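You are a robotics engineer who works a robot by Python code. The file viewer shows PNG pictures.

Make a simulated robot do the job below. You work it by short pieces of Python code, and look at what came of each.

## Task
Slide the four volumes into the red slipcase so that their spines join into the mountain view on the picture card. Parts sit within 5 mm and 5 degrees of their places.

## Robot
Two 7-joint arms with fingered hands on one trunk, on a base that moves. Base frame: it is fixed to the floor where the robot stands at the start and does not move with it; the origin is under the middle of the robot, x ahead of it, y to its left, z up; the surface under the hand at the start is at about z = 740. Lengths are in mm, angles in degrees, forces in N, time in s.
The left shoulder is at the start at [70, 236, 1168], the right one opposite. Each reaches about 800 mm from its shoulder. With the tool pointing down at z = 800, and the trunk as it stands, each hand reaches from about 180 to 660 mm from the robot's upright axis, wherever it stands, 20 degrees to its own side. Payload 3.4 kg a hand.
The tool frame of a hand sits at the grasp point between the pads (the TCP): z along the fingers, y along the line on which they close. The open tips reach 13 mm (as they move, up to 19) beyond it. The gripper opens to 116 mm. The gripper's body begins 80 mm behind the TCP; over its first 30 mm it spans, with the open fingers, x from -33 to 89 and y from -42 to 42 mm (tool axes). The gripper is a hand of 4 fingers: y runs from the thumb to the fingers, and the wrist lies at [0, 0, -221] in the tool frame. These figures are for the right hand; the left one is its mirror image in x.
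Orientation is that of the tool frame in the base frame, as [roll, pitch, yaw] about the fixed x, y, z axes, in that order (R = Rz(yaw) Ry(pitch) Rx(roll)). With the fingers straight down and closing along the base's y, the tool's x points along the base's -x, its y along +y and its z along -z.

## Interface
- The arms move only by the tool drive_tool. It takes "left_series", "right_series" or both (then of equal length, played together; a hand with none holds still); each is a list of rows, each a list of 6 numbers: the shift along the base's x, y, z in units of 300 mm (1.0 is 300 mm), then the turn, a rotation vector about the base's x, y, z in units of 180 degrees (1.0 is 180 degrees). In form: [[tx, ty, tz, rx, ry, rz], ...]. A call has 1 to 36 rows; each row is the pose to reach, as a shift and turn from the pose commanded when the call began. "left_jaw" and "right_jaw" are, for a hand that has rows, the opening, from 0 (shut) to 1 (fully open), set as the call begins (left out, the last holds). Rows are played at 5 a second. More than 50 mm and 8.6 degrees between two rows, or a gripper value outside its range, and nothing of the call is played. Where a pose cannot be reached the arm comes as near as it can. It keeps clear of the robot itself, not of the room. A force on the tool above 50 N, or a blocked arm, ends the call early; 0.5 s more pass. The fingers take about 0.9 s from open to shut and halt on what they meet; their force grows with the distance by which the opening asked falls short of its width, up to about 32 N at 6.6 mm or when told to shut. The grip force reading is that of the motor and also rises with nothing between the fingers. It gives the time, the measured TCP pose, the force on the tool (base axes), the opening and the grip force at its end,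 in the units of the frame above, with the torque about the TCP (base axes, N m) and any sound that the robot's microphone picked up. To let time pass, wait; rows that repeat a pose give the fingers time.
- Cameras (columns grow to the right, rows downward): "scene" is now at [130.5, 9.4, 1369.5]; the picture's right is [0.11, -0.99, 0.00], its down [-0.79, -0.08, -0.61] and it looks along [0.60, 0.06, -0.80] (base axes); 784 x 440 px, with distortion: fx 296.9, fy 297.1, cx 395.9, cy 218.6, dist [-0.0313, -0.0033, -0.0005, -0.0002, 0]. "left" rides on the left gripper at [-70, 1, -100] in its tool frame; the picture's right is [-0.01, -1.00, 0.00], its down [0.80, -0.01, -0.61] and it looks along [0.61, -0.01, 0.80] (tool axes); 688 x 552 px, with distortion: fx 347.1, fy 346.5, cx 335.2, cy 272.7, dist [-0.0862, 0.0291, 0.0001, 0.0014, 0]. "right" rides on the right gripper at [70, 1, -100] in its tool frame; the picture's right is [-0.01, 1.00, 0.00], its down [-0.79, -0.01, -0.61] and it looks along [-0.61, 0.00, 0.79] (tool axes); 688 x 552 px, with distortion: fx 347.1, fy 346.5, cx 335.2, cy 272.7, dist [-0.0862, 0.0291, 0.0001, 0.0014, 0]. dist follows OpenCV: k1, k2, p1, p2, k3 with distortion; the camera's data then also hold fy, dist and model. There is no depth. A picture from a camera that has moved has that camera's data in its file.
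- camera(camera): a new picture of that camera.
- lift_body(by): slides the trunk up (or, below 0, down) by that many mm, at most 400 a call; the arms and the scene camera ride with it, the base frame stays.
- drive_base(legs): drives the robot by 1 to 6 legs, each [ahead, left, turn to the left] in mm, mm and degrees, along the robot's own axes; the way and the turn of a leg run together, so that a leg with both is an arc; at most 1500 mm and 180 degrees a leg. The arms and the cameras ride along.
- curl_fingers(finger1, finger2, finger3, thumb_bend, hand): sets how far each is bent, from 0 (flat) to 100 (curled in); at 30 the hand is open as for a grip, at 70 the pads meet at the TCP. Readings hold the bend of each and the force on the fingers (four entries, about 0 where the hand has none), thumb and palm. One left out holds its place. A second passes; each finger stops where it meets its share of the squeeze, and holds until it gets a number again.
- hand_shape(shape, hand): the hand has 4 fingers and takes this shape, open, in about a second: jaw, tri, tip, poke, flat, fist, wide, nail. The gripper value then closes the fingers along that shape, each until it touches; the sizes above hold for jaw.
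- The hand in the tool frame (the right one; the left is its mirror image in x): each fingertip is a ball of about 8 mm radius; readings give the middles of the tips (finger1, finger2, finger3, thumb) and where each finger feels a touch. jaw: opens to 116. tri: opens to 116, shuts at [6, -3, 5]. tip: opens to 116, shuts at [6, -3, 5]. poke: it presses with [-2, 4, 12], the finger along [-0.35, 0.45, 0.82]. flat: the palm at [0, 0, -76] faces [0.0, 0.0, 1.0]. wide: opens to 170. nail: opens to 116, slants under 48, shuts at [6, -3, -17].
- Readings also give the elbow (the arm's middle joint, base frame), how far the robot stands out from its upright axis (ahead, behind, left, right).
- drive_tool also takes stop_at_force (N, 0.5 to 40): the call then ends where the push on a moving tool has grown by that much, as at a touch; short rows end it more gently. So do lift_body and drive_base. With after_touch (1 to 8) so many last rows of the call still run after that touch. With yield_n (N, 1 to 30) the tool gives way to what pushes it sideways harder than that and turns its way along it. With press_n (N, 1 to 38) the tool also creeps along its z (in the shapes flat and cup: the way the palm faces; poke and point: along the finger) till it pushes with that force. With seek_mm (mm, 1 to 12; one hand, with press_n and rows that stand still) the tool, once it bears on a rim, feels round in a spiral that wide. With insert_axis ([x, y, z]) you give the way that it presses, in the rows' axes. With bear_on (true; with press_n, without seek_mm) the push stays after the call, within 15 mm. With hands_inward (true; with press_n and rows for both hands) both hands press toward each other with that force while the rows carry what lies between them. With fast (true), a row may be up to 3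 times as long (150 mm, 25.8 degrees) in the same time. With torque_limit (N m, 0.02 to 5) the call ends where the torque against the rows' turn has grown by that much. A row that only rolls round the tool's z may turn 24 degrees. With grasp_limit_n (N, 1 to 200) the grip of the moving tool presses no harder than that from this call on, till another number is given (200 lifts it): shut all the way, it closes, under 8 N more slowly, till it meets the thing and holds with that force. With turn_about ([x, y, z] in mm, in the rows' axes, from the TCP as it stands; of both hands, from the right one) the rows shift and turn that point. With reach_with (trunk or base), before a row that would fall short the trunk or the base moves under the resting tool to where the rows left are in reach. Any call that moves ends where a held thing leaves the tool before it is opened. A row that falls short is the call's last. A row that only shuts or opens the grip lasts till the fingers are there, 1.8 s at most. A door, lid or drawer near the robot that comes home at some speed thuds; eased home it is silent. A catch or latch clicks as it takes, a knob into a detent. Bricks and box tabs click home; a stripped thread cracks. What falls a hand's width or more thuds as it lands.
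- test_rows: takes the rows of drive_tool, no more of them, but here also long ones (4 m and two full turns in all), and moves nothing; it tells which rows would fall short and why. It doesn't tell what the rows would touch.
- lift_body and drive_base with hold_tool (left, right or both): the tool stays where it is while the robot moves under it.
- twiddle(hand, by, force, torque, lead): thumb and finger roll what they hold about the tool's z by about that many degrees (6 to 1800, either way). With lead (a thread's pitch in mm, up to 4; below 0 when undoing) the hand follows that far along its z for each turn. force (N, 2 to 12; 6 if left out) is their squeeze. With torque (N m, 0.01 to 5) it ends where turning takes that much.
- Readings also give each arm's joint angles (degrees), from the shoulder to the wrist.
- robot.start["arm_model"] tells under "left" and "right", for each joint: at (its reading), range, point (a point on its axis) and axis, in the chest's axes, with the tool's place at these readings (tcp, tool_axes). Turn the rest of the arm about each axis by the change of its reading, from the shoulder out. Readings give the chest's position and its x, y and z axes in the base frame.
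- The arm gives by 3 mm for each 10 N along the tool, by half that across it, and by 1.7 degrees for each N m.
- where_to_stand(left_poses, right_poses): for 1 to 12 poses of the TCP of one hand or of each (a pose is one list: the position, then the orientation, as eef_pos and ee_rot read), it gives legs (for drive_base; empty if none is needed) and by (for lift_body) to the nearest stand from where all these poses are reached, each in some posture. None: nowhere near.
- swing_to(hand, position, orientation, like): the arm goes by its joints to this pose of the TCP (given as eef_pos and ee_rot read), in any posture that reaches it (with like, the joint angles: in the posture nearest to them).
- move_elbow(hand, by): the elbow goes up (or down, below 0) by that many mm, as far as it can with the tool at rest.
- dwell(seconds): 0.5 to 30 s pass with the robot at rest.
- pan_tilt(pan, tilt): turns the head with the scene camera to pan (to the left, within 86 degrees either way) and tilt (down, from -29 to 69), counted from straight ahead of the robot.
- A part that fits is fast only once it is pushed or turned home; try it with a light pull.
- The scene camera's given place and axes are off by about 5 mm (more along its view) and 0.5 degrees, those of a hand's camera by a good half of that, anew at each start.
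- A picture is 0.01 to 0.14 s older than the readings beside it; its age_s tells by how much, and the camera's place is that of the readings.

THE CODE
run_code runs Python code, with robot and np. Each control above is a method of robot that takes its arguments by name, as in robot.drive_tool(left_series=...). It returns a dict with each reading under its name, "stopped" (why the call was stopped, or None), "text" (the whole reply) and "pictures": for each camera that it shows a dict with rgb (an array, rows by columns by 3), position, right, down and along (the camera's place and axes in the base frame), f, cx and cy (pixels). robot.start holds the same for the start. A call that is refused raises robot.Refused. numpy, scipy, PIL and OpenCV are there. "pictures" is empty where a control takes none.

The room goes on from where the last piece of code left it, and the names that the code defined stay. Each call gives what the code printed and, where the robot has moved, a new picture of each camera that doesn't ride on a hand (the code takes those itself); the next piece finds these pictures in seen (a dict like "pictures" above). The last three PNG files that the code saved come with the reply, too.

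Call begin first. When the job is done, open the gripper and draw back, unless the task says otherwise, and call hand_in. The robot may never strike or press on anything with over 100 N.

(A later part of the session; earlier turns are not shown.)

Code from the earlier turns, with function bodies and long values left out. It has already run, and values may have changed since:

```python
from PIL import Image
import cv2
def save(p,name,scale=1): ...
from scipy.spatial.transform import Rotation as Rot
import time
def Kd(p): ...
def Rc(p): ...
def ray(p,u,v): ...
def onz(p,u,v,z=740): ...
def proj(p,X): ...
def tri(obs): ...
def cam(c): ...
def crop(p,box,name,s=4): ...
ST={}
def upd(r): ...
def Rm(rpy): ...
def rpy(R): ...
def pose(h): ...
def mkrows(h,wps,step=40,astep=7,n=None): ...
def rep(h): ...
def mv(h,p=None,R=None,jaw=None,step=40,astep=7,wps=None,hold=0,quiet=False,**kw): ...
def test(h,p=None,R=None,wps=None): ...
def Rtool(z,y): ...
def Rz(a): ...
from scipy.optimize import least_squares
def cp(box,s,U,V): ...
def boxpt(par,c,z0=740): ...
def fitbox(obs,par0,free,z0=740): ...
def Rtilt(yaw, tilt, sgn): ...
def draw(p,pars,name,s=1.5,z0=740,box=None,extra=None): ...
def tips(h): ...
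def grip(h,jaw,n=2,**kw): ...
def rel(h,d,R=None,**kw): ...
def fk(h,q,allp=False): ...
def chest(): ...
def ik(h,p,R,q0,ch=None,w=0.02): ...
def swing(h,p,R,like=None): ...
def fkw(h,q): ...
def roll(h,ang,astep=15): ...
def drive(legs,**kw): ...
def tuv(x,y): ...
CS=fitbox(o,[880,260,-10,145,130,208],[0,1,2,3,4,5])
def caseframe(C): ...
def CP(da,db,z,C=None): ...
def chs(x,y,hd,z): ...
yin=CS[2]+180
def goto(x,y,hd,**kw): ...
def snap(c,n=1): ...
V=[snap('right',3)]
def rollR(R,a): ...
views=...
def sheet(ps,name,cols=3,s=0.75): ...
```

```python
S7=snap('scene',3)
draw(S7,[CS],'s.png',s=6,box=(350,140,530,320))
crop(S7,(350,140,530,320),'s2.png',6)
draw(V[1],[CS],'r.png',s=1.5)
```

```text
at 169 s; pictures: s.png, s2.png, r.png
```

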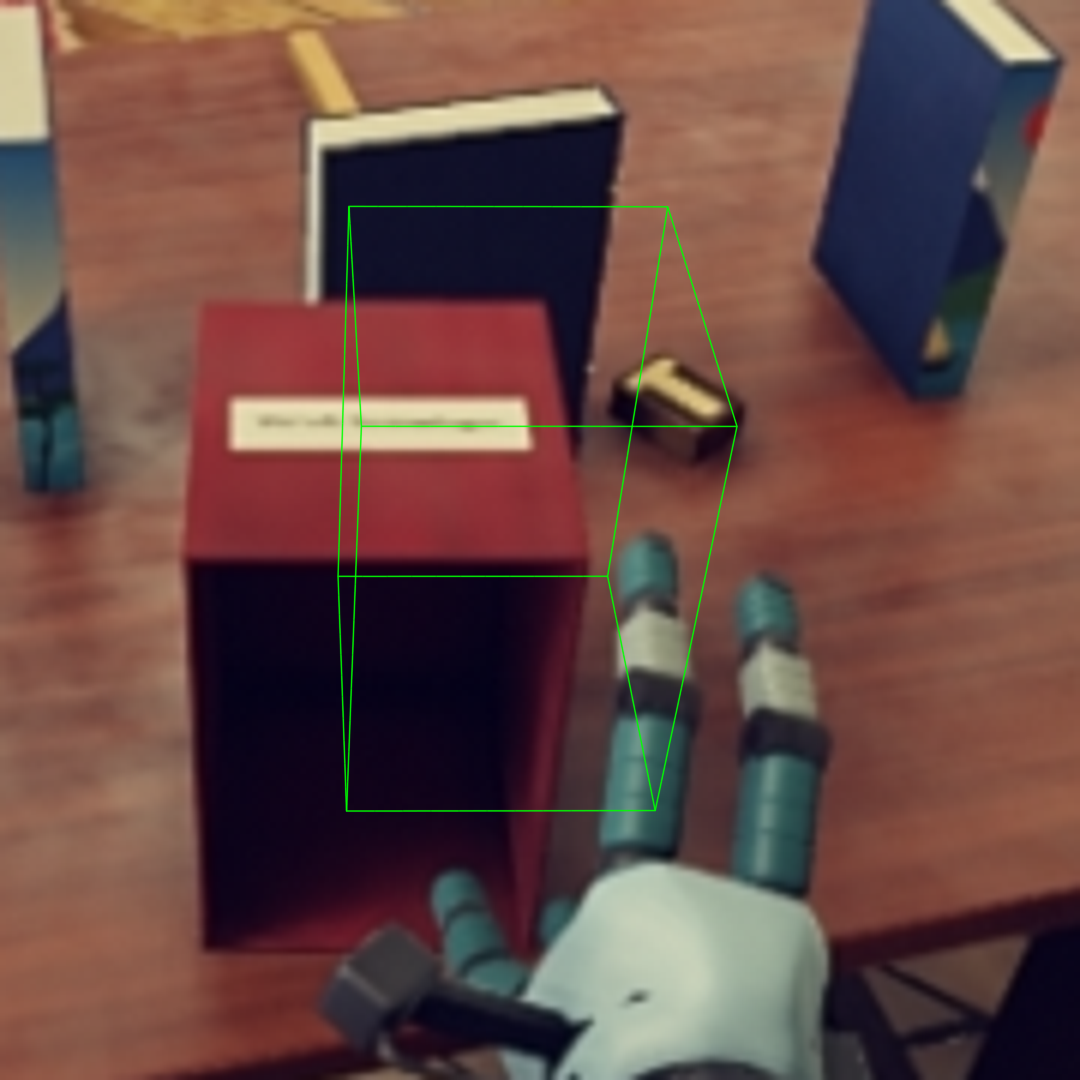

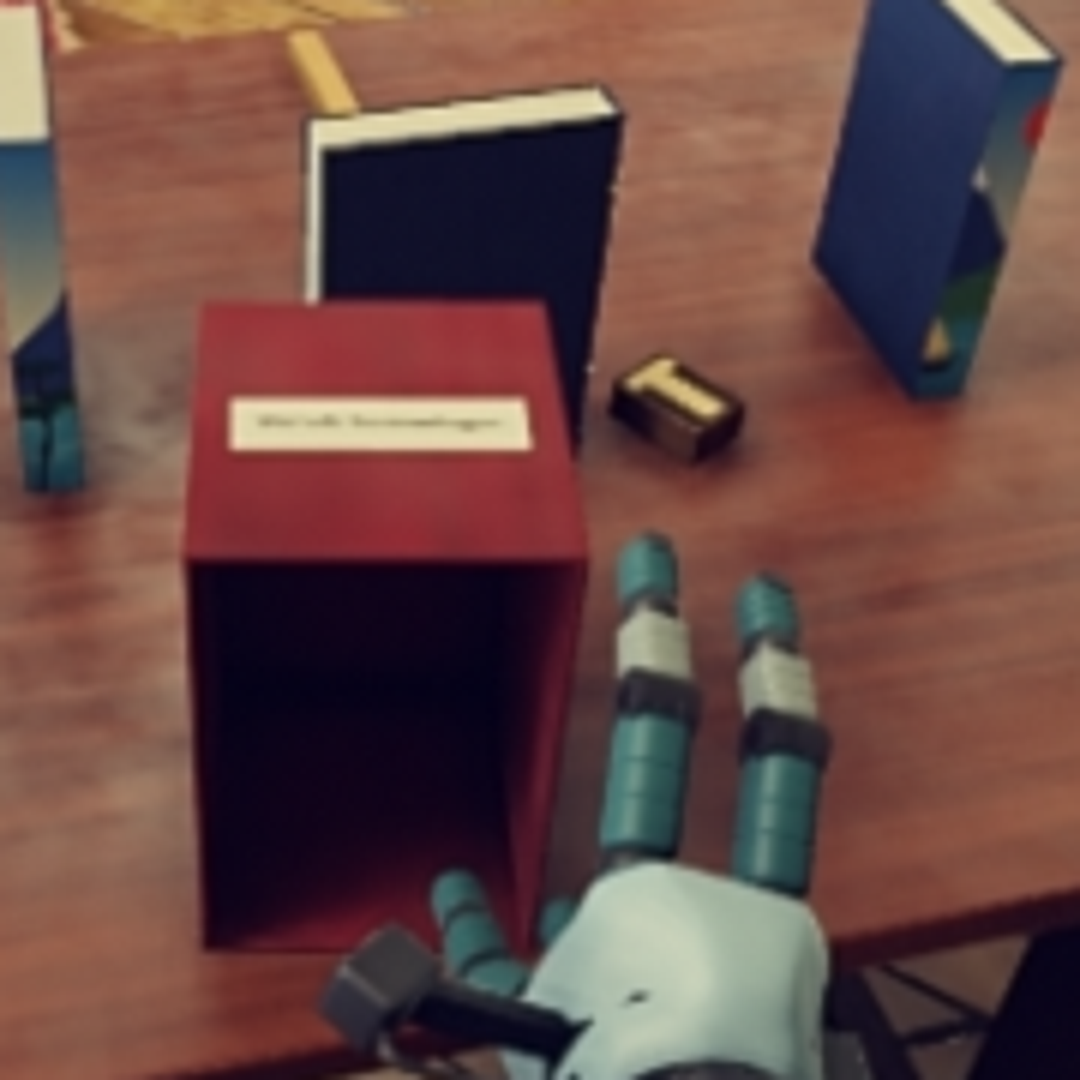

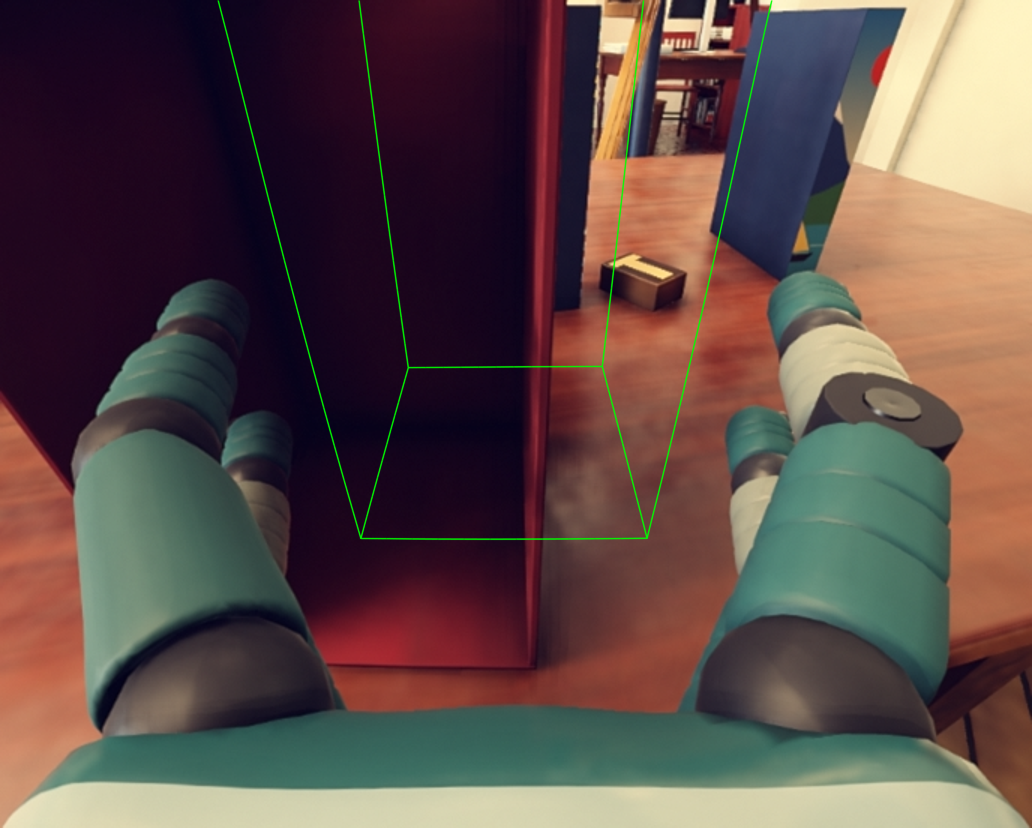

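```python
CS_old=CS.copy()
b=(350,140);s=6
o=[(S7,(1,-1,0),cp(b,s,202,950)),(S7,(1,-1,1),cp(b,s,183,556)),(S7,(1,1,1),cp(b,s,588,556)),(S7,(-1,-1,1),cp(b,s,201,301)),(S7,(-1,1,1),cp(b,s,545,298))]
CS=fitbox(o,CS_old,[0,1,2,3,4,5])
CAL={'left':np.zeros(6),'right':np.zeros(6),'scene':np.zeros(6)}
def cal(p,c=None):
    c=CAL[p['cam']] if c is None else c
    q=dict(p);R=Rc(p)
    q['position']=np.array(p['position'])+R.T@c[:3]
    R2=Rot.from_rotvec(np.radians(c[3:])).as_matrix()@R
    q['right'],q['down'],q['along']=R2;return q
def handmask(p):
    m=np.full(p['rgb'].shape[:2],255,np.uint8)
    cv2.fillPoly(m,[np.array([(0,552),(0,470),(20,270),(100,165),(180,165),(210,290),(215,400),(240,455),(440,455),(470,400),(470,280),(500,165),(580,165),(660,260),(688,480),(688,552)])],0)
    return m
sift=cv2.SIFT_create(contrastThreshold=0.012)
def feats(p):
    g=cv2.cvtColor(p['rgb'],cv2.COLOR_RGB2GRAY)
    k,d=sift.detectAndCompute(g,handmask(p))
    uv=np.array([x.pt for x in k])-0.25
    K,dd=Kd(p)
    xn=cv2.undistortPointsIter(uv[:,None,:],K,dd,None,None,(3,50,1e-9))[:,0]
    d=np.sqrt(d/(d.sum(1,keepdims=True)+1e-9))
    return np.c_[xn,np.ones(len(xn))],d.astype(np.float32)
def epi(p,q,x1,x2):
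    r1=x1@Rc(p);r2=x2@Rc(q);t=np.array(q['position'])-np.array(p['position']);t/=np.linalg.norm(t)
    n1=np.cross(t,r1);n2=np.cross(r2,t)
    e=np.sum(n1*r2,1)
    l2=n1@Rc(q).T;l1=n2@Rc(p).T
    return 347*e/np.sqrt(l1[:,0]**2+l1[:,1]**2+l2[:,0]**2+l2[:,1]**2)
def matchall(Vs):
    F=[feats(p) for p in Vs];M=[]
    bf=cv2.BFMatcher()
    for i in range(len(Vs)):
        for j in range(i+1,len(Vs)):
            mm=bf.knnMatch(F[i][1],F[j][1],k=2)
            g=np.array([(a.queryIdx,a.trainIdx) for a,b_ in mm if a.distance<0.75*b_.distance])
            if len(g)==0: continue
            x1=F[i][0][g[:,0]];x2=F[j][0][g[:,1]]
            ok=np.abs(epi(Vs[i],Vs[j],x1,x2))<7
            if ok.sum()>3: M.append((i,j,x1[ok],x2[ok]))
    return M
M=matchall(V)
print([(i,j,len(a)) for i,j,a,_ in M])
```

```text
fit [923.9 202.6  -8.9 141.7 128.3 210.9] res [-0.1  0.  -0.  -0.2  0.3  0.1  0.1 -0.4 -0.4  0.4]
[(0, 1, 44), (0, 2, 5), (0, 3, 4), (0, 4, 5), (0, 5, 15), (0, 6, 15), (1, 2, 5), (1, 4, 7), (1, 6, 20), (2, 3, 14), (2, 4, 9), (2, 5, 19), (3, 4, 55), (3, 5, 4), (4, 5, 8), (4, 6, 6), (5, 6, 6)]
at 169 s; pictures: none, as the robot has not moved
```

```python
from scipy.ndimage import map_coordinates,gaussian_filter
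# general box: dict(c=centre, R=rotation, s=half sizes)
def mkbox(par,z0=740):
    x,y,yaw,W,T,H=par[:6]
    return dict(c=np.array([x,y,z0+H/2]),R=Rz(yaw),s=np.array([W,T,H])/2)
EDG=[(k,a,b) for k in range(3) for a in(-1,1) for b in(-1,1)]
def edgepts(bx,e,ts):
    k,a,b=e;i,j=[m for m in range(3) if m!=k]
    L=np.zeros((len(ts),3));L[:,k]=ts;L[:,i]=a;L[:,j]=b
    return bx['c']+(L*bx['s'])@bx['R'].T
def edgevis(bx,e,o):
    k,a,b=e;i,j=[m for m in range(3) if m!=k]
    l=bx['R'].T@(o-bx['c'])
    return int(a*l[i]>bx['s'][i])+int(b*l[j]>bx['s'][j])
def occl(bx,o,P,grow=1.5):
    l=bx['R'].T@(o-bx['c']);d=(P-o)@bx['R'];s=bx['s']+grow
    with np.errstate(divide='ignore',invalid='ignore'):
        t1=(-s-l)/d;t2=(s-l)/d
    tn=np.minimum(t1,t2).max(1);tf=np.maximum(t1,t2).min(1)
    return (tn<tf)&(tn<1)&(tf>0)
def pj(p,X):
    Xc=(X-p['position'])@Rc(p).T;z=np.maximum(Xc[:,2],1e-3);x=Xc[:,0]/z;y=Xc[:,1]/z
    k1,k2,p1,p2,k3=p['dist'];r2=x*x+y*y;g=1+k1*r2+k2*r2*r2
    return np.c_[p['f']*(x*g+2*p1*x*y+p2*(r2+2*x*x))+p['cx'],p['fy']*(y*g+p1*(r2+2*y*y)+2*p2*x*y)+p['cy']]
def fingermask(p):
    if p['cam']=='scene': return np.full(p['rgb'].shape[:2],255,np.uint8)
    if 'mask' not in p:
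        im=p['rgb'].astype(float);H,W=im.shape[:2]
        m=np.full((H,W),255,np.uint8);m[455:]=0
        P,R=p['tcp']
        for t in p['tips']:
            sg=np.sign(t[1]);mid=np.array([t[0],sg*(0.45*abs(t[1])+29),-35]);root=np.array([t[0],sg*28,-78])
            for a_,b_,r1,r2 in[(t,mid,11,15),(mid,root,15,15)]:
                for s_ in np.linspace(0,1,8):
                    X=P+R@(a_+(b_-a_)*s_);Xc=Rc(p)@(X-p['position']);uv=pj(p,X[None])[0]
                    cv2.circle(m,(int(uv[0]),int(uv[1])),int((r1+(r2-r1)*s_)*347/Xc[2]*1.1+3),0,-1)
        p['mask']=m
    return p['mask']
def findedge(p,uv,n,Rr,mode='near',thr=3.5):
    if 'g' not in p: p['g']=[gaussian_filter(p['rgb'][...,c].astype(float),0.6) for c in range(3)]
    ss=np.arange(-Rr-1,Rr+1.01,0.25);tn=np.c_[-n[:,1],n[:,0]]
    prof=0
    for w in(-1.5,0,1.5):
        Q=uv[:,None,:]+ss[None,:,None]*n[:,None,:]+w*tn[:,None,:]
        prof=prof+np.stack([map_coordinates(g,[Q[...,1],Q[...,0]],order=1,mode='nearest') for g in p['g']],-1)/3
    G=np.linalg.norm(prof[:,4:]-prof[:,:-4],axis=2);sm=ss[2:-2]
    G=gaussian_filter(G,(0,1))
    out=np.full(len(uv),np.nan)
    for i,g in enumerate(G):
        pk=np.where((g[1:-1]>g[:-2])&(g[1:-1]>=g[2:])&(g[1:-1]>max(thr,(0.3 if mode=='near' else 0.99)*g.max())))[0]+1
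        if len(pk)==0: continue
        k=pk[np.argmin(np.abs(sm[pk]))]
        den=g[k-1]-2*g[k]+g[k+1]
        out[i]=sm[k]+0.25*(0.5*(g[k-1]-g[k+1])/den if den<0 else 0)
    return out
def measure(p,boxes,names,Rr,mode='near',sel=None,spacing=5):
    q=cal(p);o=q['position'];m=fingermask(p);H,W=m.shape;res=[]
    for nm in names:
        bx=boxes[nm]
        for e in EDG:
            v=edgevis(bx,e,o)
            if v==0 or (sel and not sel(nm,e,v,p)): continue
            E=edgepts(bx,e,np.array([-1,0,1.]));dist=np.linalg.norm(E[1]-o)
            N=int(np.clip(2*bx['s'][e[0]]*p['f']/dist/spacing,3,40));ts=np.linspace(-0.9,0.9,N)
            P=edgepts(bx,e,ts);Pc=(P-o)@Rc(q).T
            ok=(Pc[:,2]>20)&(np.hypot(Pc[:,0],Pc[:,1])<1.6*Pc[:,2])
            for n2,b2 in boxes.items():
                if n2!=nm and not b2.get('flat'): ok&=~occl(b2,o,P,b2.get('grow',1.5))
            uv=pj(q,P);d=pj(q,edgepts(bx,e,ts+1e-3))-uv;ln=np.linalg.norm(d,axis=1);d/=ln[:,None]+1e-12
            n=np.c_[-d[:,1],d[:,0]]
            ok&=(uv[:,0]>5)&(uv[:,0]<W-6)&(uv[:,1]>5)&(uv[:,1]<H-6)&(ln*2000>8)
            ii=np.where(ok)[0];ii=ii[m[uv[ii,1].astype(int),uv[ii,0].astype(int)]>0]
            if len(ii)<2: continue
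            off=findedge(p,uv[ii],n[ii],Rr,mode);g=~np.isnan(off)
            if g.sum()<2: continue
            ii=ii[g];res.append((nm,e,ts[ii],uv[ii]+off[g,None]*n[ii],n[ii]))
    return res
def edgeres(q,boxes,meas):
    if not meas: return np.zeros(0)
    P=np.vstack([edgepts(boxes[nm],e,ts) for nm,e,ts,uv,n in meas])
    return np.sum((pj(q,P)-np.vstack([m[3] for m in meas]))*np.vstack([m[4] for m in meas]),1)
def show(p,boxes,name=None,s=1.5,box=None,meas=None,hidden=False):
    q=cal(p);im=p['rgb']
    if box is None: box=(0,0,im.shape[1],im.shape[0])
    im=np.array(Image.fromarray(im).crop(box).resize((int((box[2]-box[0])*s),int((box[3]-box[1])*s)),Image.BICUBIC))
    T=lambda uv:((uv-np.array(box[:2])+.5)*s-.5)
    for nm,bx in boxes.items():
        for e in EDG:
            if not hidden and edgevis(bx,e,q['position'])==0: continue
            P=edgepts(bx,e,np.linspace(-1,1,25));Pc=(P-q['position'])@Rc(q).T
            ok=(Pc[:,2]>10)&(np.hypot(Pc[:,0],Pc[:,1])<1.7*Pc[:,2])
            if not hidden:
                for n2,b2 in boxes.items():
                    if n2!=nm and not b2.get('flat'): ok&=~occl(b2,q['position'],P,-0.5)
            U=np.round(T(pj(q,P))*16)
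            for i in range(0,24,2):
                if ok[i] and ok[i+1]: cv2.line(im,tuple(int(x) for x in U[i]),tuple(int(x) for x in U[i+1]),(0,255,0),1,cv2.LINE_AA,4)
    if meas:
        for m in meas:
            for u in T(m[3]): cv2.circle(im,(int(u[0]*16),int(u[1]*16)),20,(0,255,255),-1,cv2.LINE_AA,4)
    if name: Image.fromarray(im).save(name)
    return im
OB={'case':mkbox([CS[0]-2,CS[1],CS[2],143,128,208]),'b1':mkbox([629,86,0,140,30,200]),'b2':mkbox([626,558,0,140,30,200]),'b3':mkbox([709,280,94.8,140,30,200])}
sheet([show(p,OB,s=1) for p in V[1:]],'sheet.png',s=0.9)
```

```text
at 169 s; pictures: sheet.png
```

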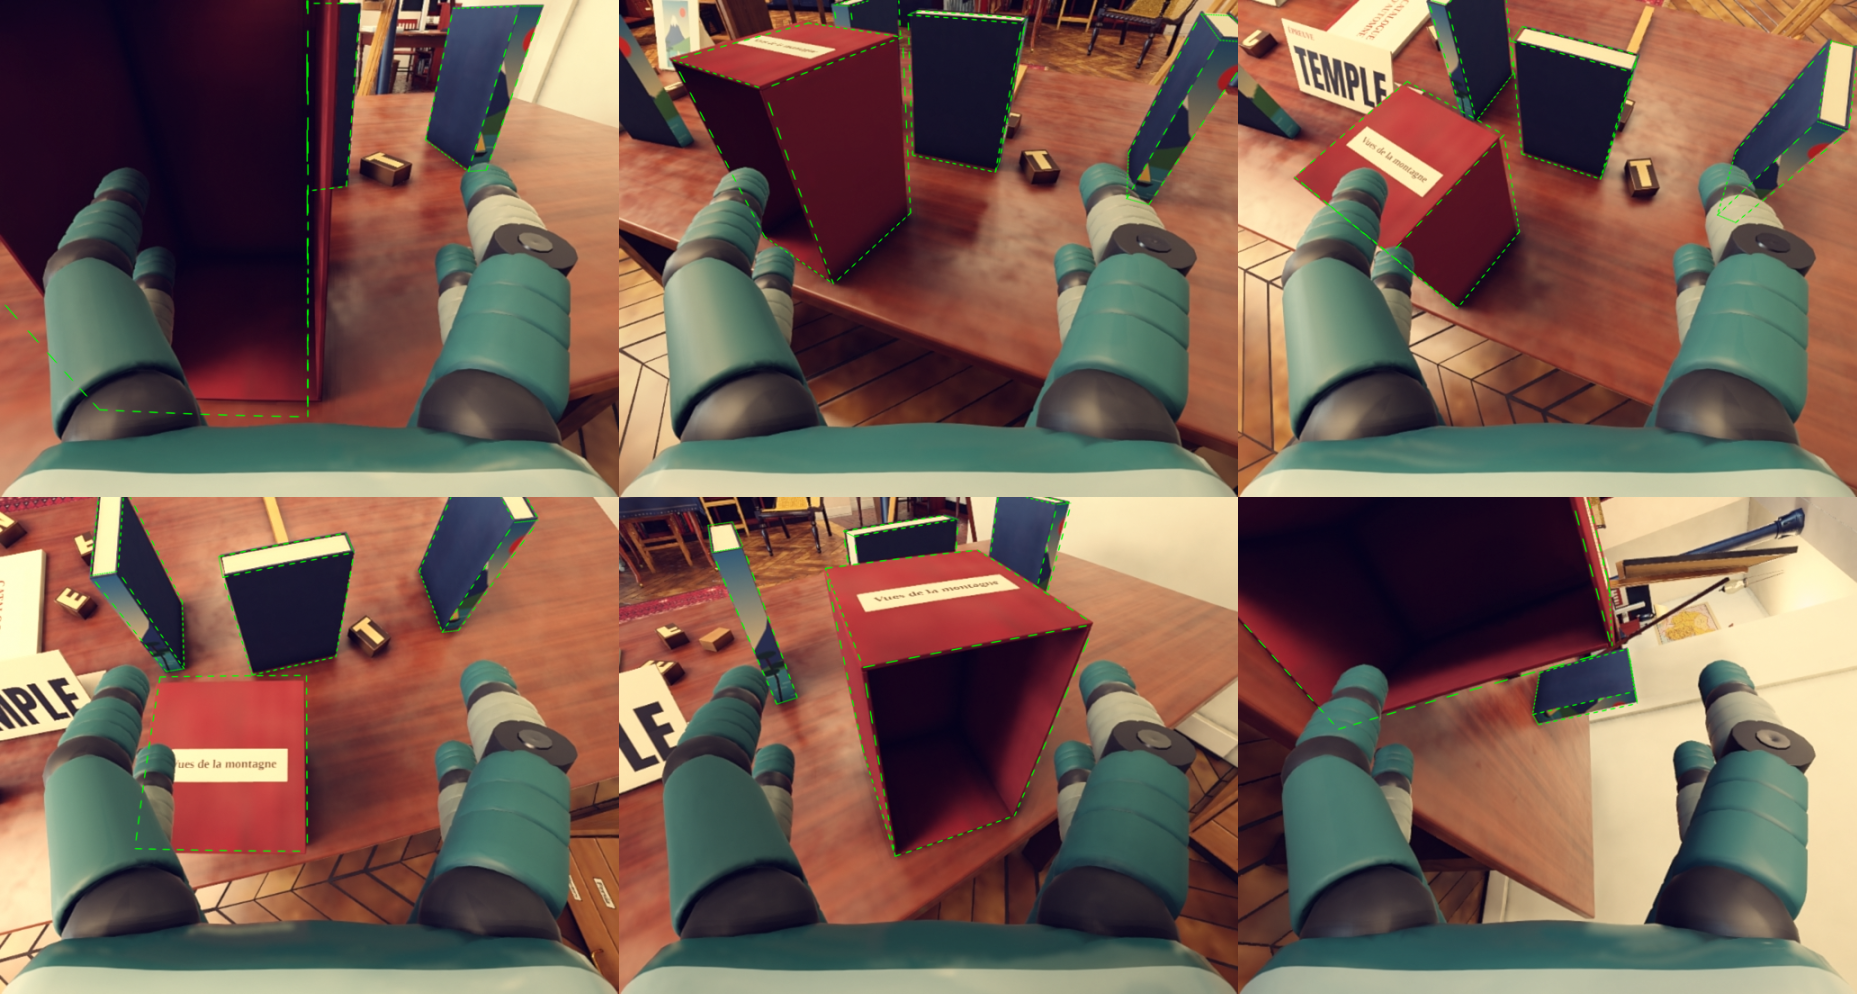

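```python
def jointfit(views,P0,free,build,cams=(),Rs=(6,4,3,2),M=None,Mv=None,noise=True,sel=None,verbose=True,fs=0.5):
    # views: list of (picture, names). P0: dict name->array, free: dict name->indices
    P={k:np.array(v,float) for k,v in P0.items()}
    keys=[(k,i) for k in free for i in free[k]];nk=len(keys);nv=len(views)
    x=np.r_[[P[k][i] for k,i in keys],np.concatenate([CAL[c] for c in cams]) if cams else [],np.zeros(6*nv if noise else 0)]
    def unpack(x):
        Q={k:v.copy() for k,v in P.items()}
        for (k,i),v in zip(keys,x): Q[k][i]=v
        C=dict(CAL)
        for j,c in enumerate(cams): C[c]=x[nk+6*j:nk+6*j+6]
        N=x[nk+6*len(cams):].reshape(-1,6) if noise else np.zeros((nv,6))
        return Q,C,N
    for it,Rr in enumerate(Rs):
        Q,C,N=unpack(x);B=build(Q);keep=dict(CAL);ms=[]
        for i,(p,nm) in enumerate(views):
            CAL[p['cam']]=C[p['cam']]+N[i]
            ms.append(measure(p,B,nm,Rr,'near',sel))
        CAL.update(keep)
        def f(x,split=False):
            Q,C,N=unpack(x);B=build(Q);qs=[cal(p,C[p['cam']]+N[i]) for i,(p,nm) in enumerate(views)]
            r=[edgeres(q,B,m) for q,m in zip(qs,ms)]
            if split: return r
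            if M: r+=[epi(qs[i],qs[j],a,b_) for i,j,a,b_ in M]
            r=np.concatenate(r);r=np.sign(r)*fs*np.sqrt(np.log1p((r/fs)**2))
            pr=[(N/[.3,.3,.3,.07,.07,.07]).ravel()*1.0] if noise else []
            pr+=[C[c]/([5,5,5,.5,.5,.5] if c=='scene' else [3,3,3,.3,.3,.3]) for c in cams]
            return np.concatenate([r]+pr)
        x=least_squares(f,x,x_scale='jac',max_nfev=25).x
    Q,C,N=unpack(x)
    if verbose:
        for k in free: print(k,np.round(Q[k],2).tolist())
        for c in cams: print(c,np.round(C[c],2).tolist())
        print('n/med',[(len(r),round(float(np.median(np.abs(r))),2)) for r in f(x,True) if len(r)])
    return Q,C,N,ms
PP={'case':[CS[0]-2,CS[1],CS[2],143,128,208],'b1':[629,86,0],'b2':[626,558,0],'b3':[709,280,94.8],'z':[740]}
def build(Q):
    B={'case':mkbox(Q['case'],Q['z'][0])}
    for k in Q:
        if k[0]=='b': B[k]=mkbox(list(Q[k])+[140,30,200],Q['z'][0])
    return B
bk=['b1','b2','b3']
views=[(V[0],['b1','b2']),(V[1],['b2'])]+[(p,['case']+bk) for p in V[2:]]
t=time.time()
Q,C,N,ms=jointfit(views,PP,{'case':range(6),'b1':range(3),'b2':range(3),'b3':range(3),'z':[0]},build,cams=['right'],M=M)
print(time.time()-t);print(np.round(N,2).tolist())
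```

```text
case [925.92, 201.12, -8.7, 139.86, 127.44, 208.92]
b1 [632.91, 85.47, 0.01]
b2 [623.3, 559.08, 1.04]
b3 [706.0, 282.37, 94.9]
z [738.75]
right [0.77, 1.63, -0.08, 0.05, 0.1, -0.12]
n/med [(155, 0.28), (97, 0.19), (483, 0.29), (494, 0.28), (446, 0.23), (492, 0.25), (193, 0.18)]
64.76934814453125
[[0.08, -0.11, -0.15, -0.07, -0.04, -0.02], [-0.14, -0.08, 0.1, 0.01, 0.1, 0.05], [-0.08, 0.29, 0.54, 0.13, -0.01, 0.03], [-0.25, 0.0, -0.59, -0.0, 0.01, -0.06], [0.07, -0.61, 0.14, -0.07, -0.06, -0.03], [0.18, 0.29, 0.24, 0.02, -0.07, 0.04], [0.14, 0.23, -0.28, -0.01, 0.08, -0.01]]
at 169 s; pictures: none, as the robot has not moved
```

```python
CAL['right']=C['right'].copy();OB=build(Q);Q0=Q
show(V[5],OB,'a.png',s=3.5,box=(200,30,560,420),meas=ms[5])
crop(V[1],(200,380,400,470),'b.png',7)
crop(V[5],(240,120,540,230),'c.png',5)
```

```text
at 169 s; pictures: a.png, b.png, c.png
```

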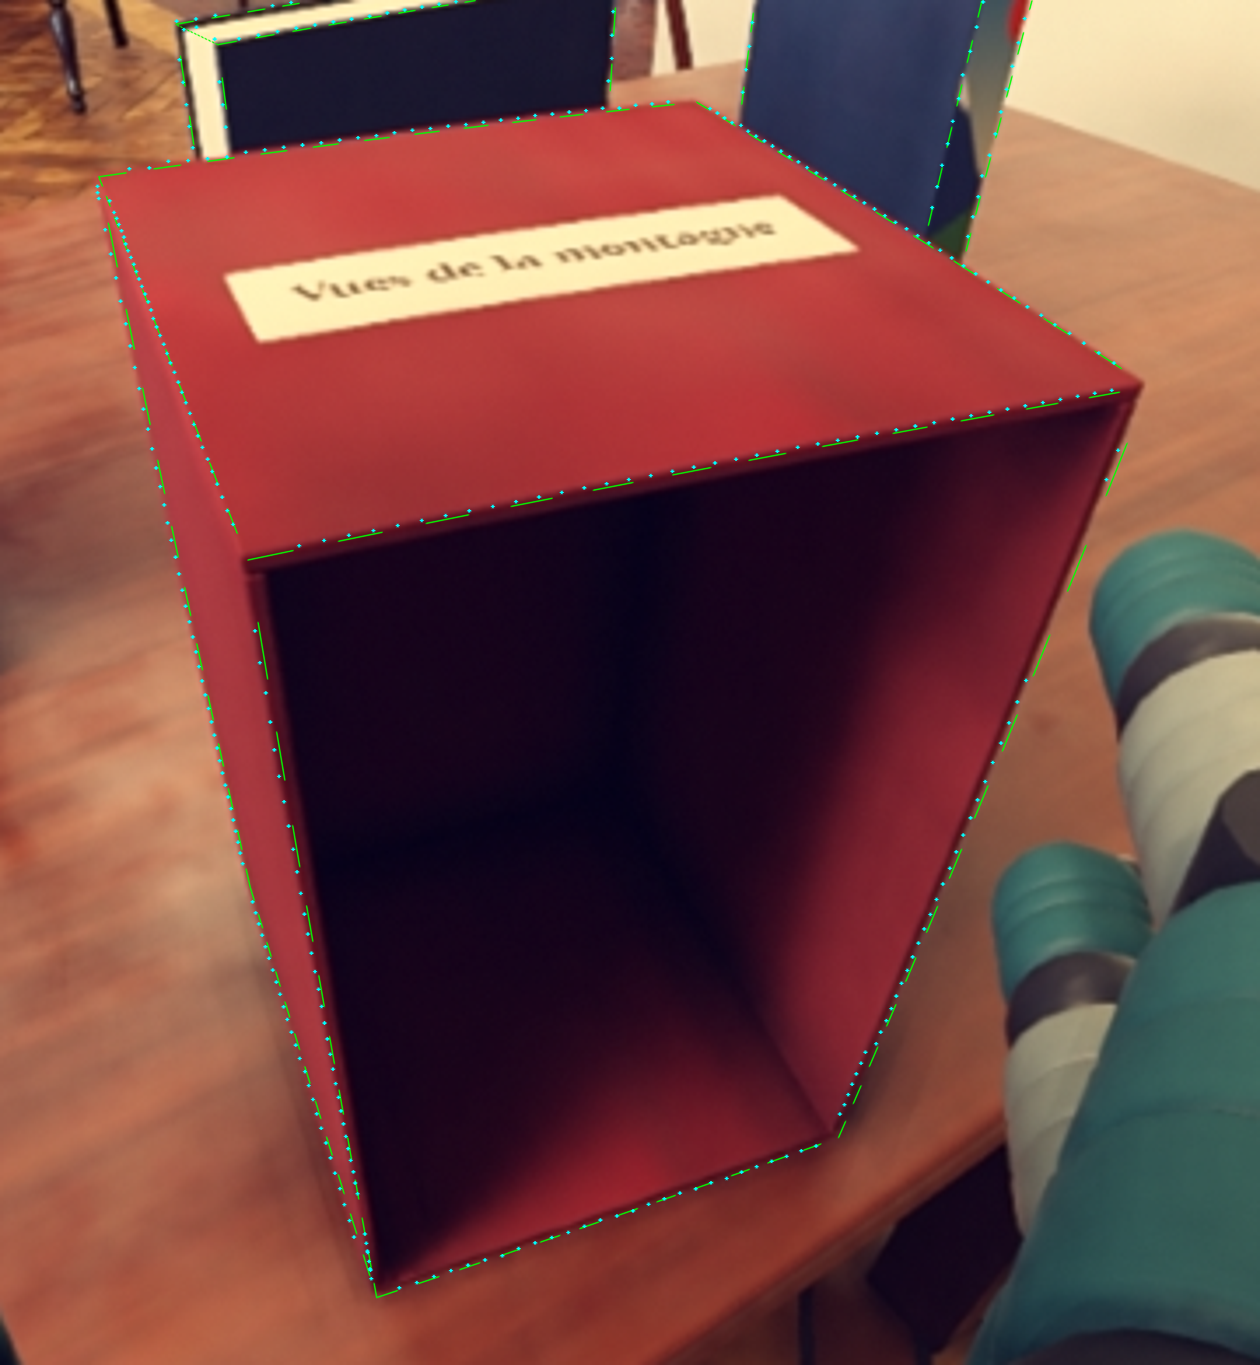

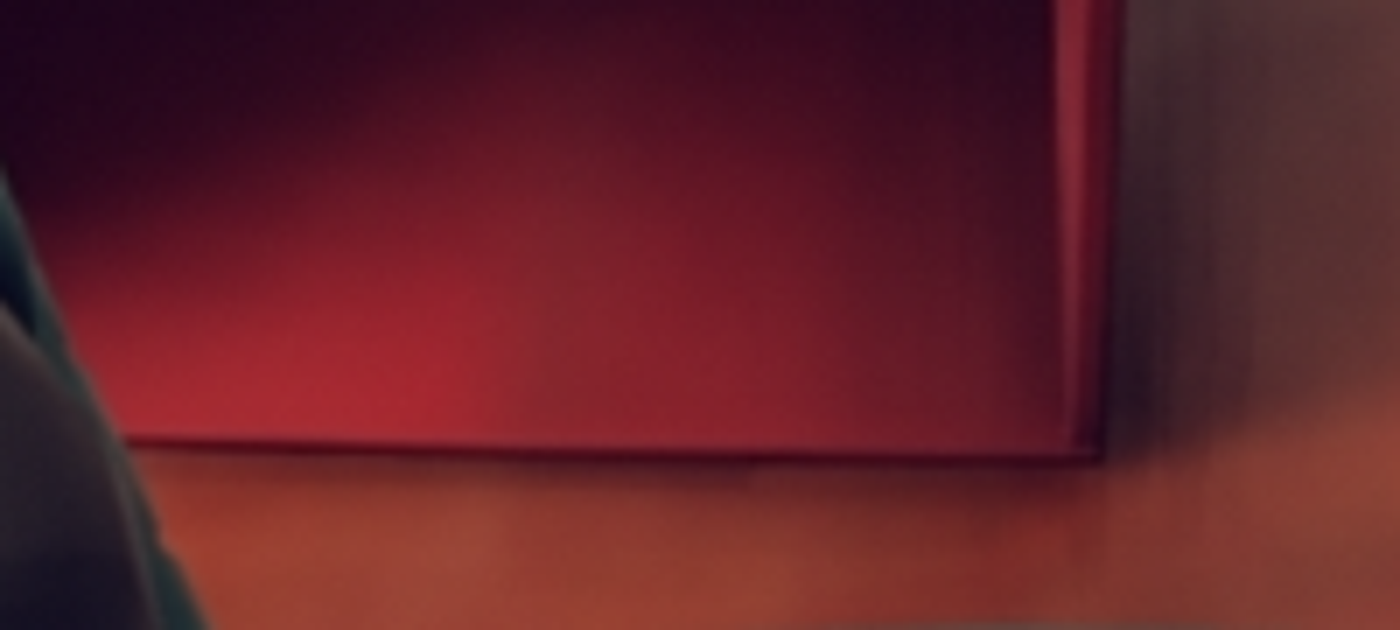

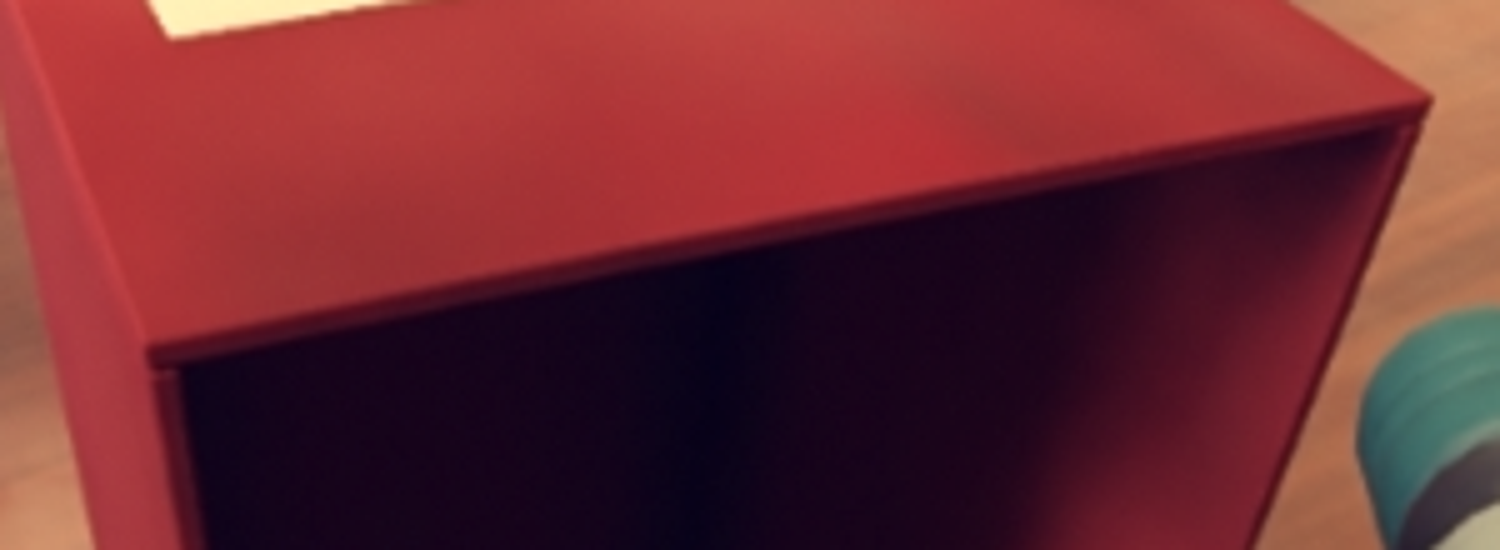

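```python
CS=np.array(Q0['case']);ZT=739.2
def caseframe(C):
    a=Rz(C[2])@np.array([1,0,0.]);b=Rz(C[2])@np.array([0,1,0.])
    return np.array([C[0],C[1],ZT])+a*C[3]/2,a,b
yin=CS[2]+180
mv('right',CP(90,30,180),Rtilt(yin,85,-1),step=30,astep=6)
goto(1596,5,171.4)
mv('right',CP(80,0,165),Rtilt(yin,90,-1),step=30,astep=6,hold=1)
F1=snap('right',4)
crop(F1,(170,0,500,200),'a.png',4.5)
crop(F1,(220,300,450,420),'b.png',6)
show(F1,OB,'c.png',s=1.5)
```

```text
right pos [1090.6  204.4  920.2] rot [177.5 -85.3 174. ] F [ 0.9 -0.7  0. ] M [-0.01, -0.02, -0.02] w 115.3 g 0.1 q [ 18.2  29.8 -67.9 129.8 -52.7 -79.1 162.1] elb [1431.   447.   876.5]
base [1598.9, 1.9, 171.4] [572.0, 263.0, 351.0, 416.0]
right pos [1075.4  178.4  903.7] rot [-83.3 -89.7  74.7] F [ 0.2 -0.3  0.3] M [0.01, 0.03, 0.03] w 115.3 g 0.0 q [ 13.3  27.9 -51.5 116.6 -55.  -58.2 167.2] elb [1505.1  365.9  870.2]
at 176 s; pictures: scene, a.png, b.png, c.png
```

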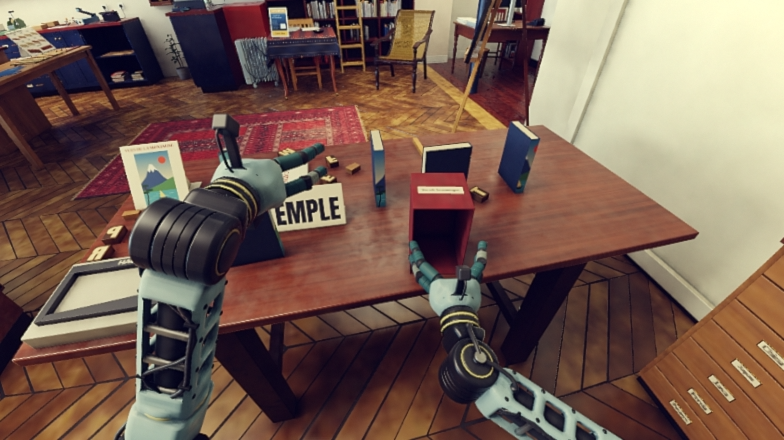

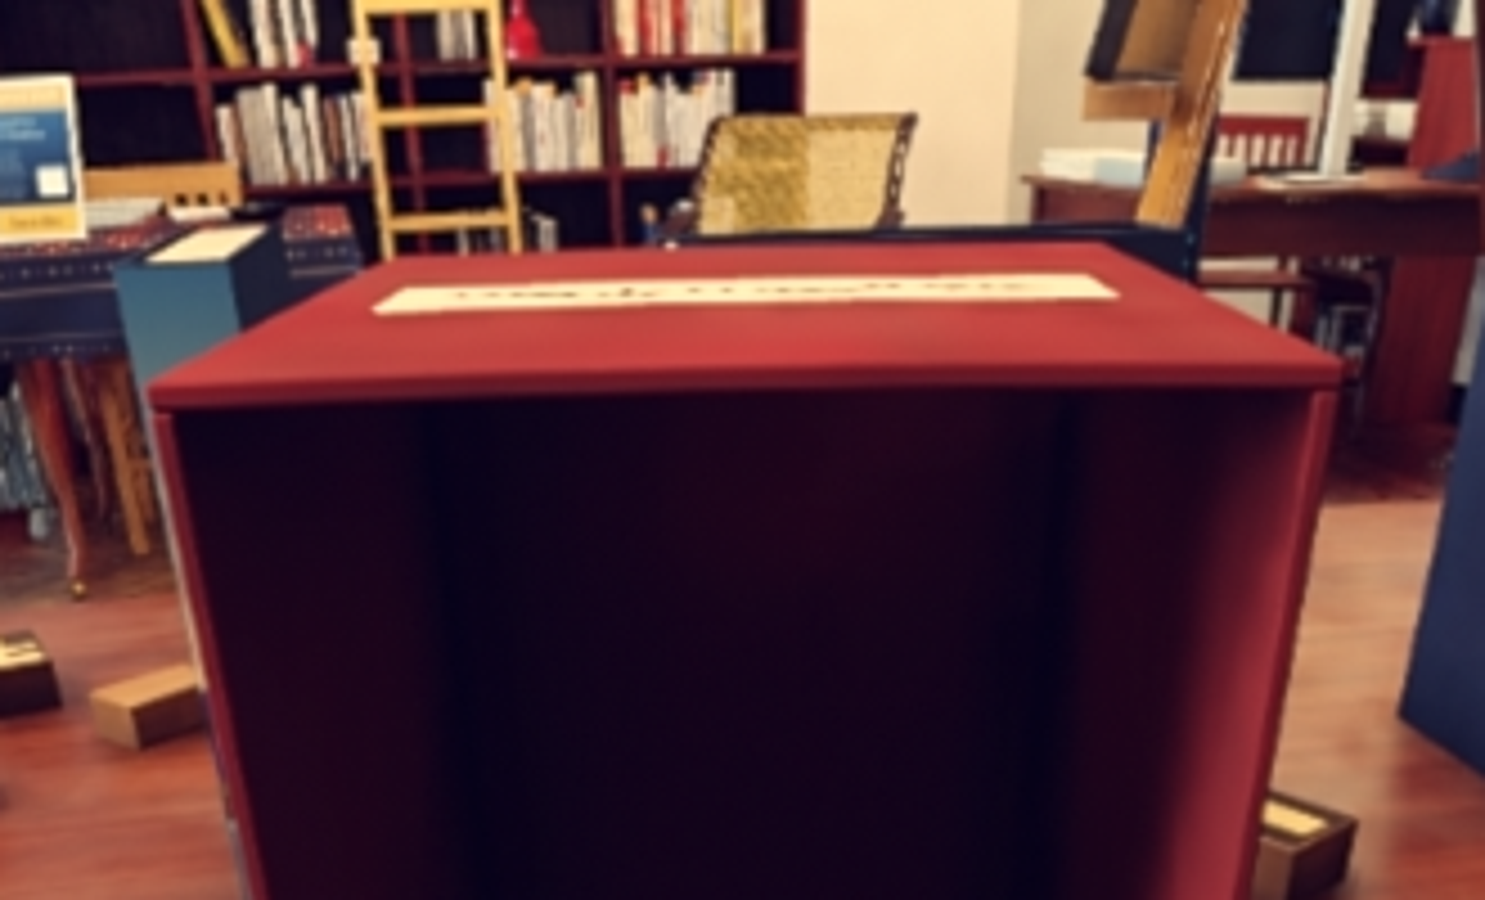

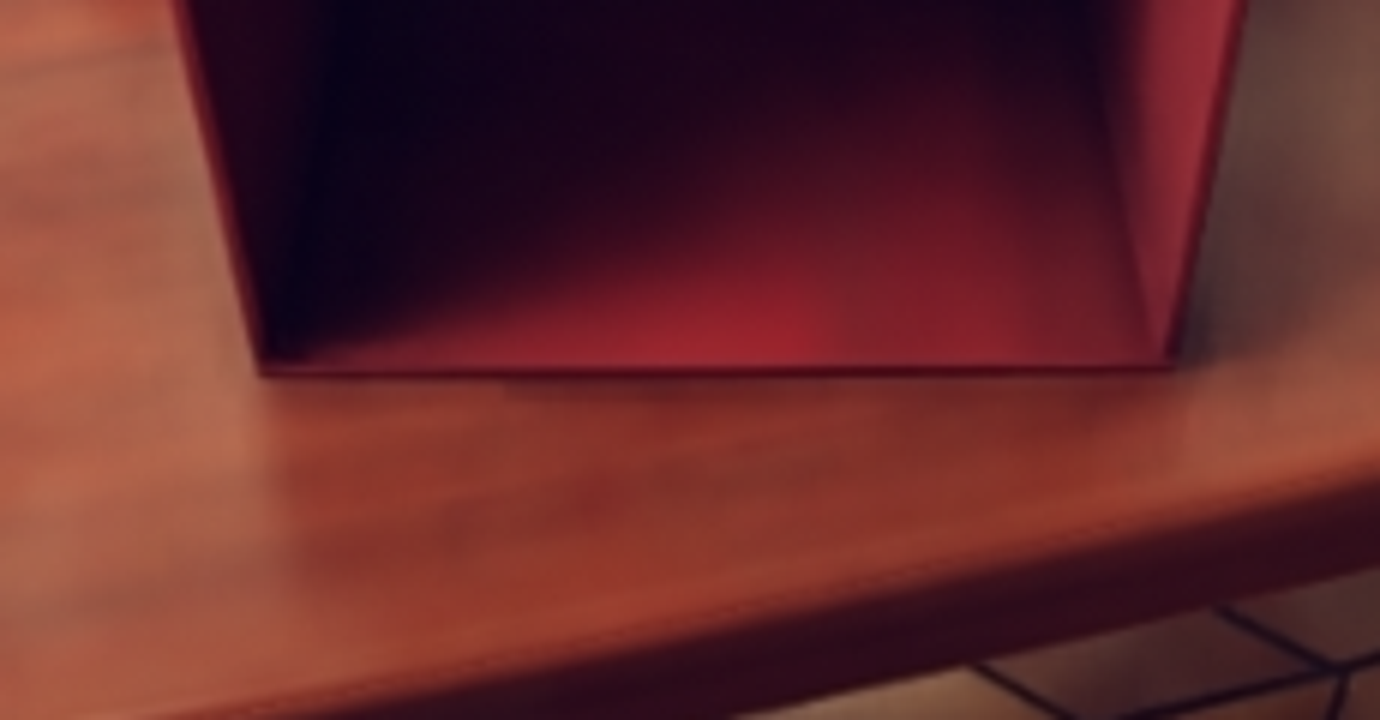

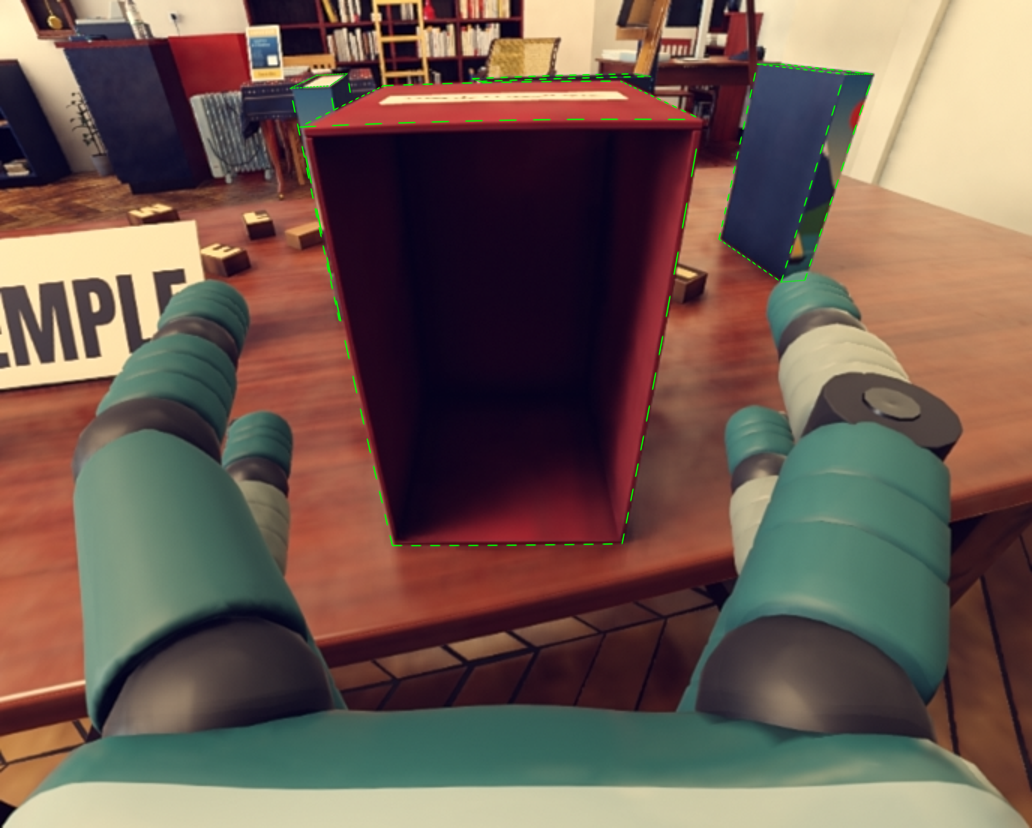

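```python
def onplane(p,u,v,P0,n):
    q=cal(p);r=ray(q,u,v);o=q['position'];return o+r*((P0-o)@n)/(r@n)
def tocase(X,C=None):
    m,a,b=caseframe(CS if C is None else C);d=np.array(X)-m;return np.array([d@a,d@b,d[2]])
m,a,b_=caseframe(CS)
for n,(bx,s,U,W) in dict(oTL=((170,0),4.5,148,388),oTR=((170,0),4.5,1341,364),iTL=((170,0),4.5,176,411),iTR=((170,0),4.5,1314,391),oBL=((220,300),6,259,378),oBR=((220,300),6,1176,373),iBL=((220,300),6,274,366),iBR=((220,300),6,1162,362)).items():
    print(n,np.round(tocase(onplane(F1,*cp(bx,s,U,W),m,a)),2).tolist())
```

```text
oTL [-0.0, -62.3, 207.67]
oTR [-0.0, 64.03, 207.89]
iTL [-0.0, -59.76, 205.28]
iTR [0.0, 61.64, 205.24]
oBL [-0.0, -62.17, 0.41]
oBR [-0.0, 64.84, -0.1]
iBL [0.0, -59.68, 3.04]
iBR [-0.0, 62.58, 2.36]
at 176 s; pictures: none, as the robot has not moved
```

```python
def selS(nm,e,v,p):
    if nm=='case': return v==1 or (e[0]!=2 and e[2]==1 and not(e[0]==1 and e[1]==1))
    return True
PP=dict(Q0);PP['case']=[925,202,-8.7,140.5,127.5,208.5]
views=[(p,['case']+bk) for p in V[2:]+[F1]]
Q,C,N,ms=jointfit(views,PP,{'case':range(6),'b1':range(3),'b2':range(3),'b3':range(3),'z':[0]},build,cams=['right'],sel=selS,Rs=(4,2.5,2))
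print(np.round(N,2).tolist())
```

```text
case [924.66, 200.15, -8.71, 139.36, 127.03, 209.16]
b1 [631.3, 85.29, -0.11]
b2 [622.01, 559.09, 0.92]
b3 [705.03, 281.71, 94.73]
z [739.57]
right [-1.25, -0.03, 0.23, 0.09, -0.04, -0.23]
n/med [(415, 0.23), (459, 0.24), (454, 0.23), (418, 0.22), (199, 0.19), (377, 0.16)]
[[-0.15, 0.31, 0.27, 0.12, -0.04, -0.01], [-0.01, -0.25, -0.42, -0.03, 0.01, -0.12], [0.18, -0.36, 0.11, -0.1, -0.05, 0.0], [0.31, 0.36, 0.13, 0.01, -0.02, 0.09], [0.06, 0.15, -0.0, -0.02, 0.01, 0.0], [-0.39, -0.23, -0.08, 0.02, 0.1, 0.03]]
at 176 s; pictures: none, as the robot has not moved
```

```python
CAL['right']=np.array([0.3,0.8,0.1,0.07,0.03,-0.18]);Q0=Q;CS=np.array(Q['case']);OB=build(Q);ZT=739.5
mv('right',wps=[(CP(130,0,180),Rtilt(yin,85,-1)),(CP(110,90,340),Rtilt(yin,65,-1))],step=30,astep=6)
upd(robot.lift_body(by=100))
goto(1600,0,180)
goto(1400,-30,180)
for h in('left','right'):rep(h)
robot.pan_tilt(pan=5,tilt=50)
S8=snap('scene',2);show(S8,OB,'s.png',s=2)
```

```text
right pos [1115.   261.9 1080.8] rot [180.  -65.2 171.5] F [-0.6  0.5  0.6] M [-0.01, 0.04, 0.0] w 115.3 g 0.2 q [  36.3   25.6  -20.4  139.3   11.  -102.4  123. ] elb [1410.8  379.3  928.4]
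base [1601.6, 2.4, -179.7] [572.0, 263.0, 350.0, 416.0]
base [1396.1, -27.6, -179.7] [573.0, 263.0, 351.0, 415.0]
left pos [ 844.6 -216.2 1199.5] rot [179.3  79.8  -1.1] F [ 1.1  0.3 -1. ] M [-0.02, 0.01, 0.01] w 115.8 g 0.1 q [ 24.9  13.  -14.8 136.7  -4.6 -80.6 109.5] elb [1188.7 -319.3  976.3]
right pos [ 879.3  155.  1180.1] rot [ 179.6  -65.1 -179.7] F [-0.1 -0.5  0.1] M [0.01, -0.02, 0.01] w 115.3 g 0.1 q [  36.7   25.9  -20.6  139.2   11.2 -102.7  123.2] elb [1157.   317.7 1026.9]
at 185 s; pictures: scene, s.png
```

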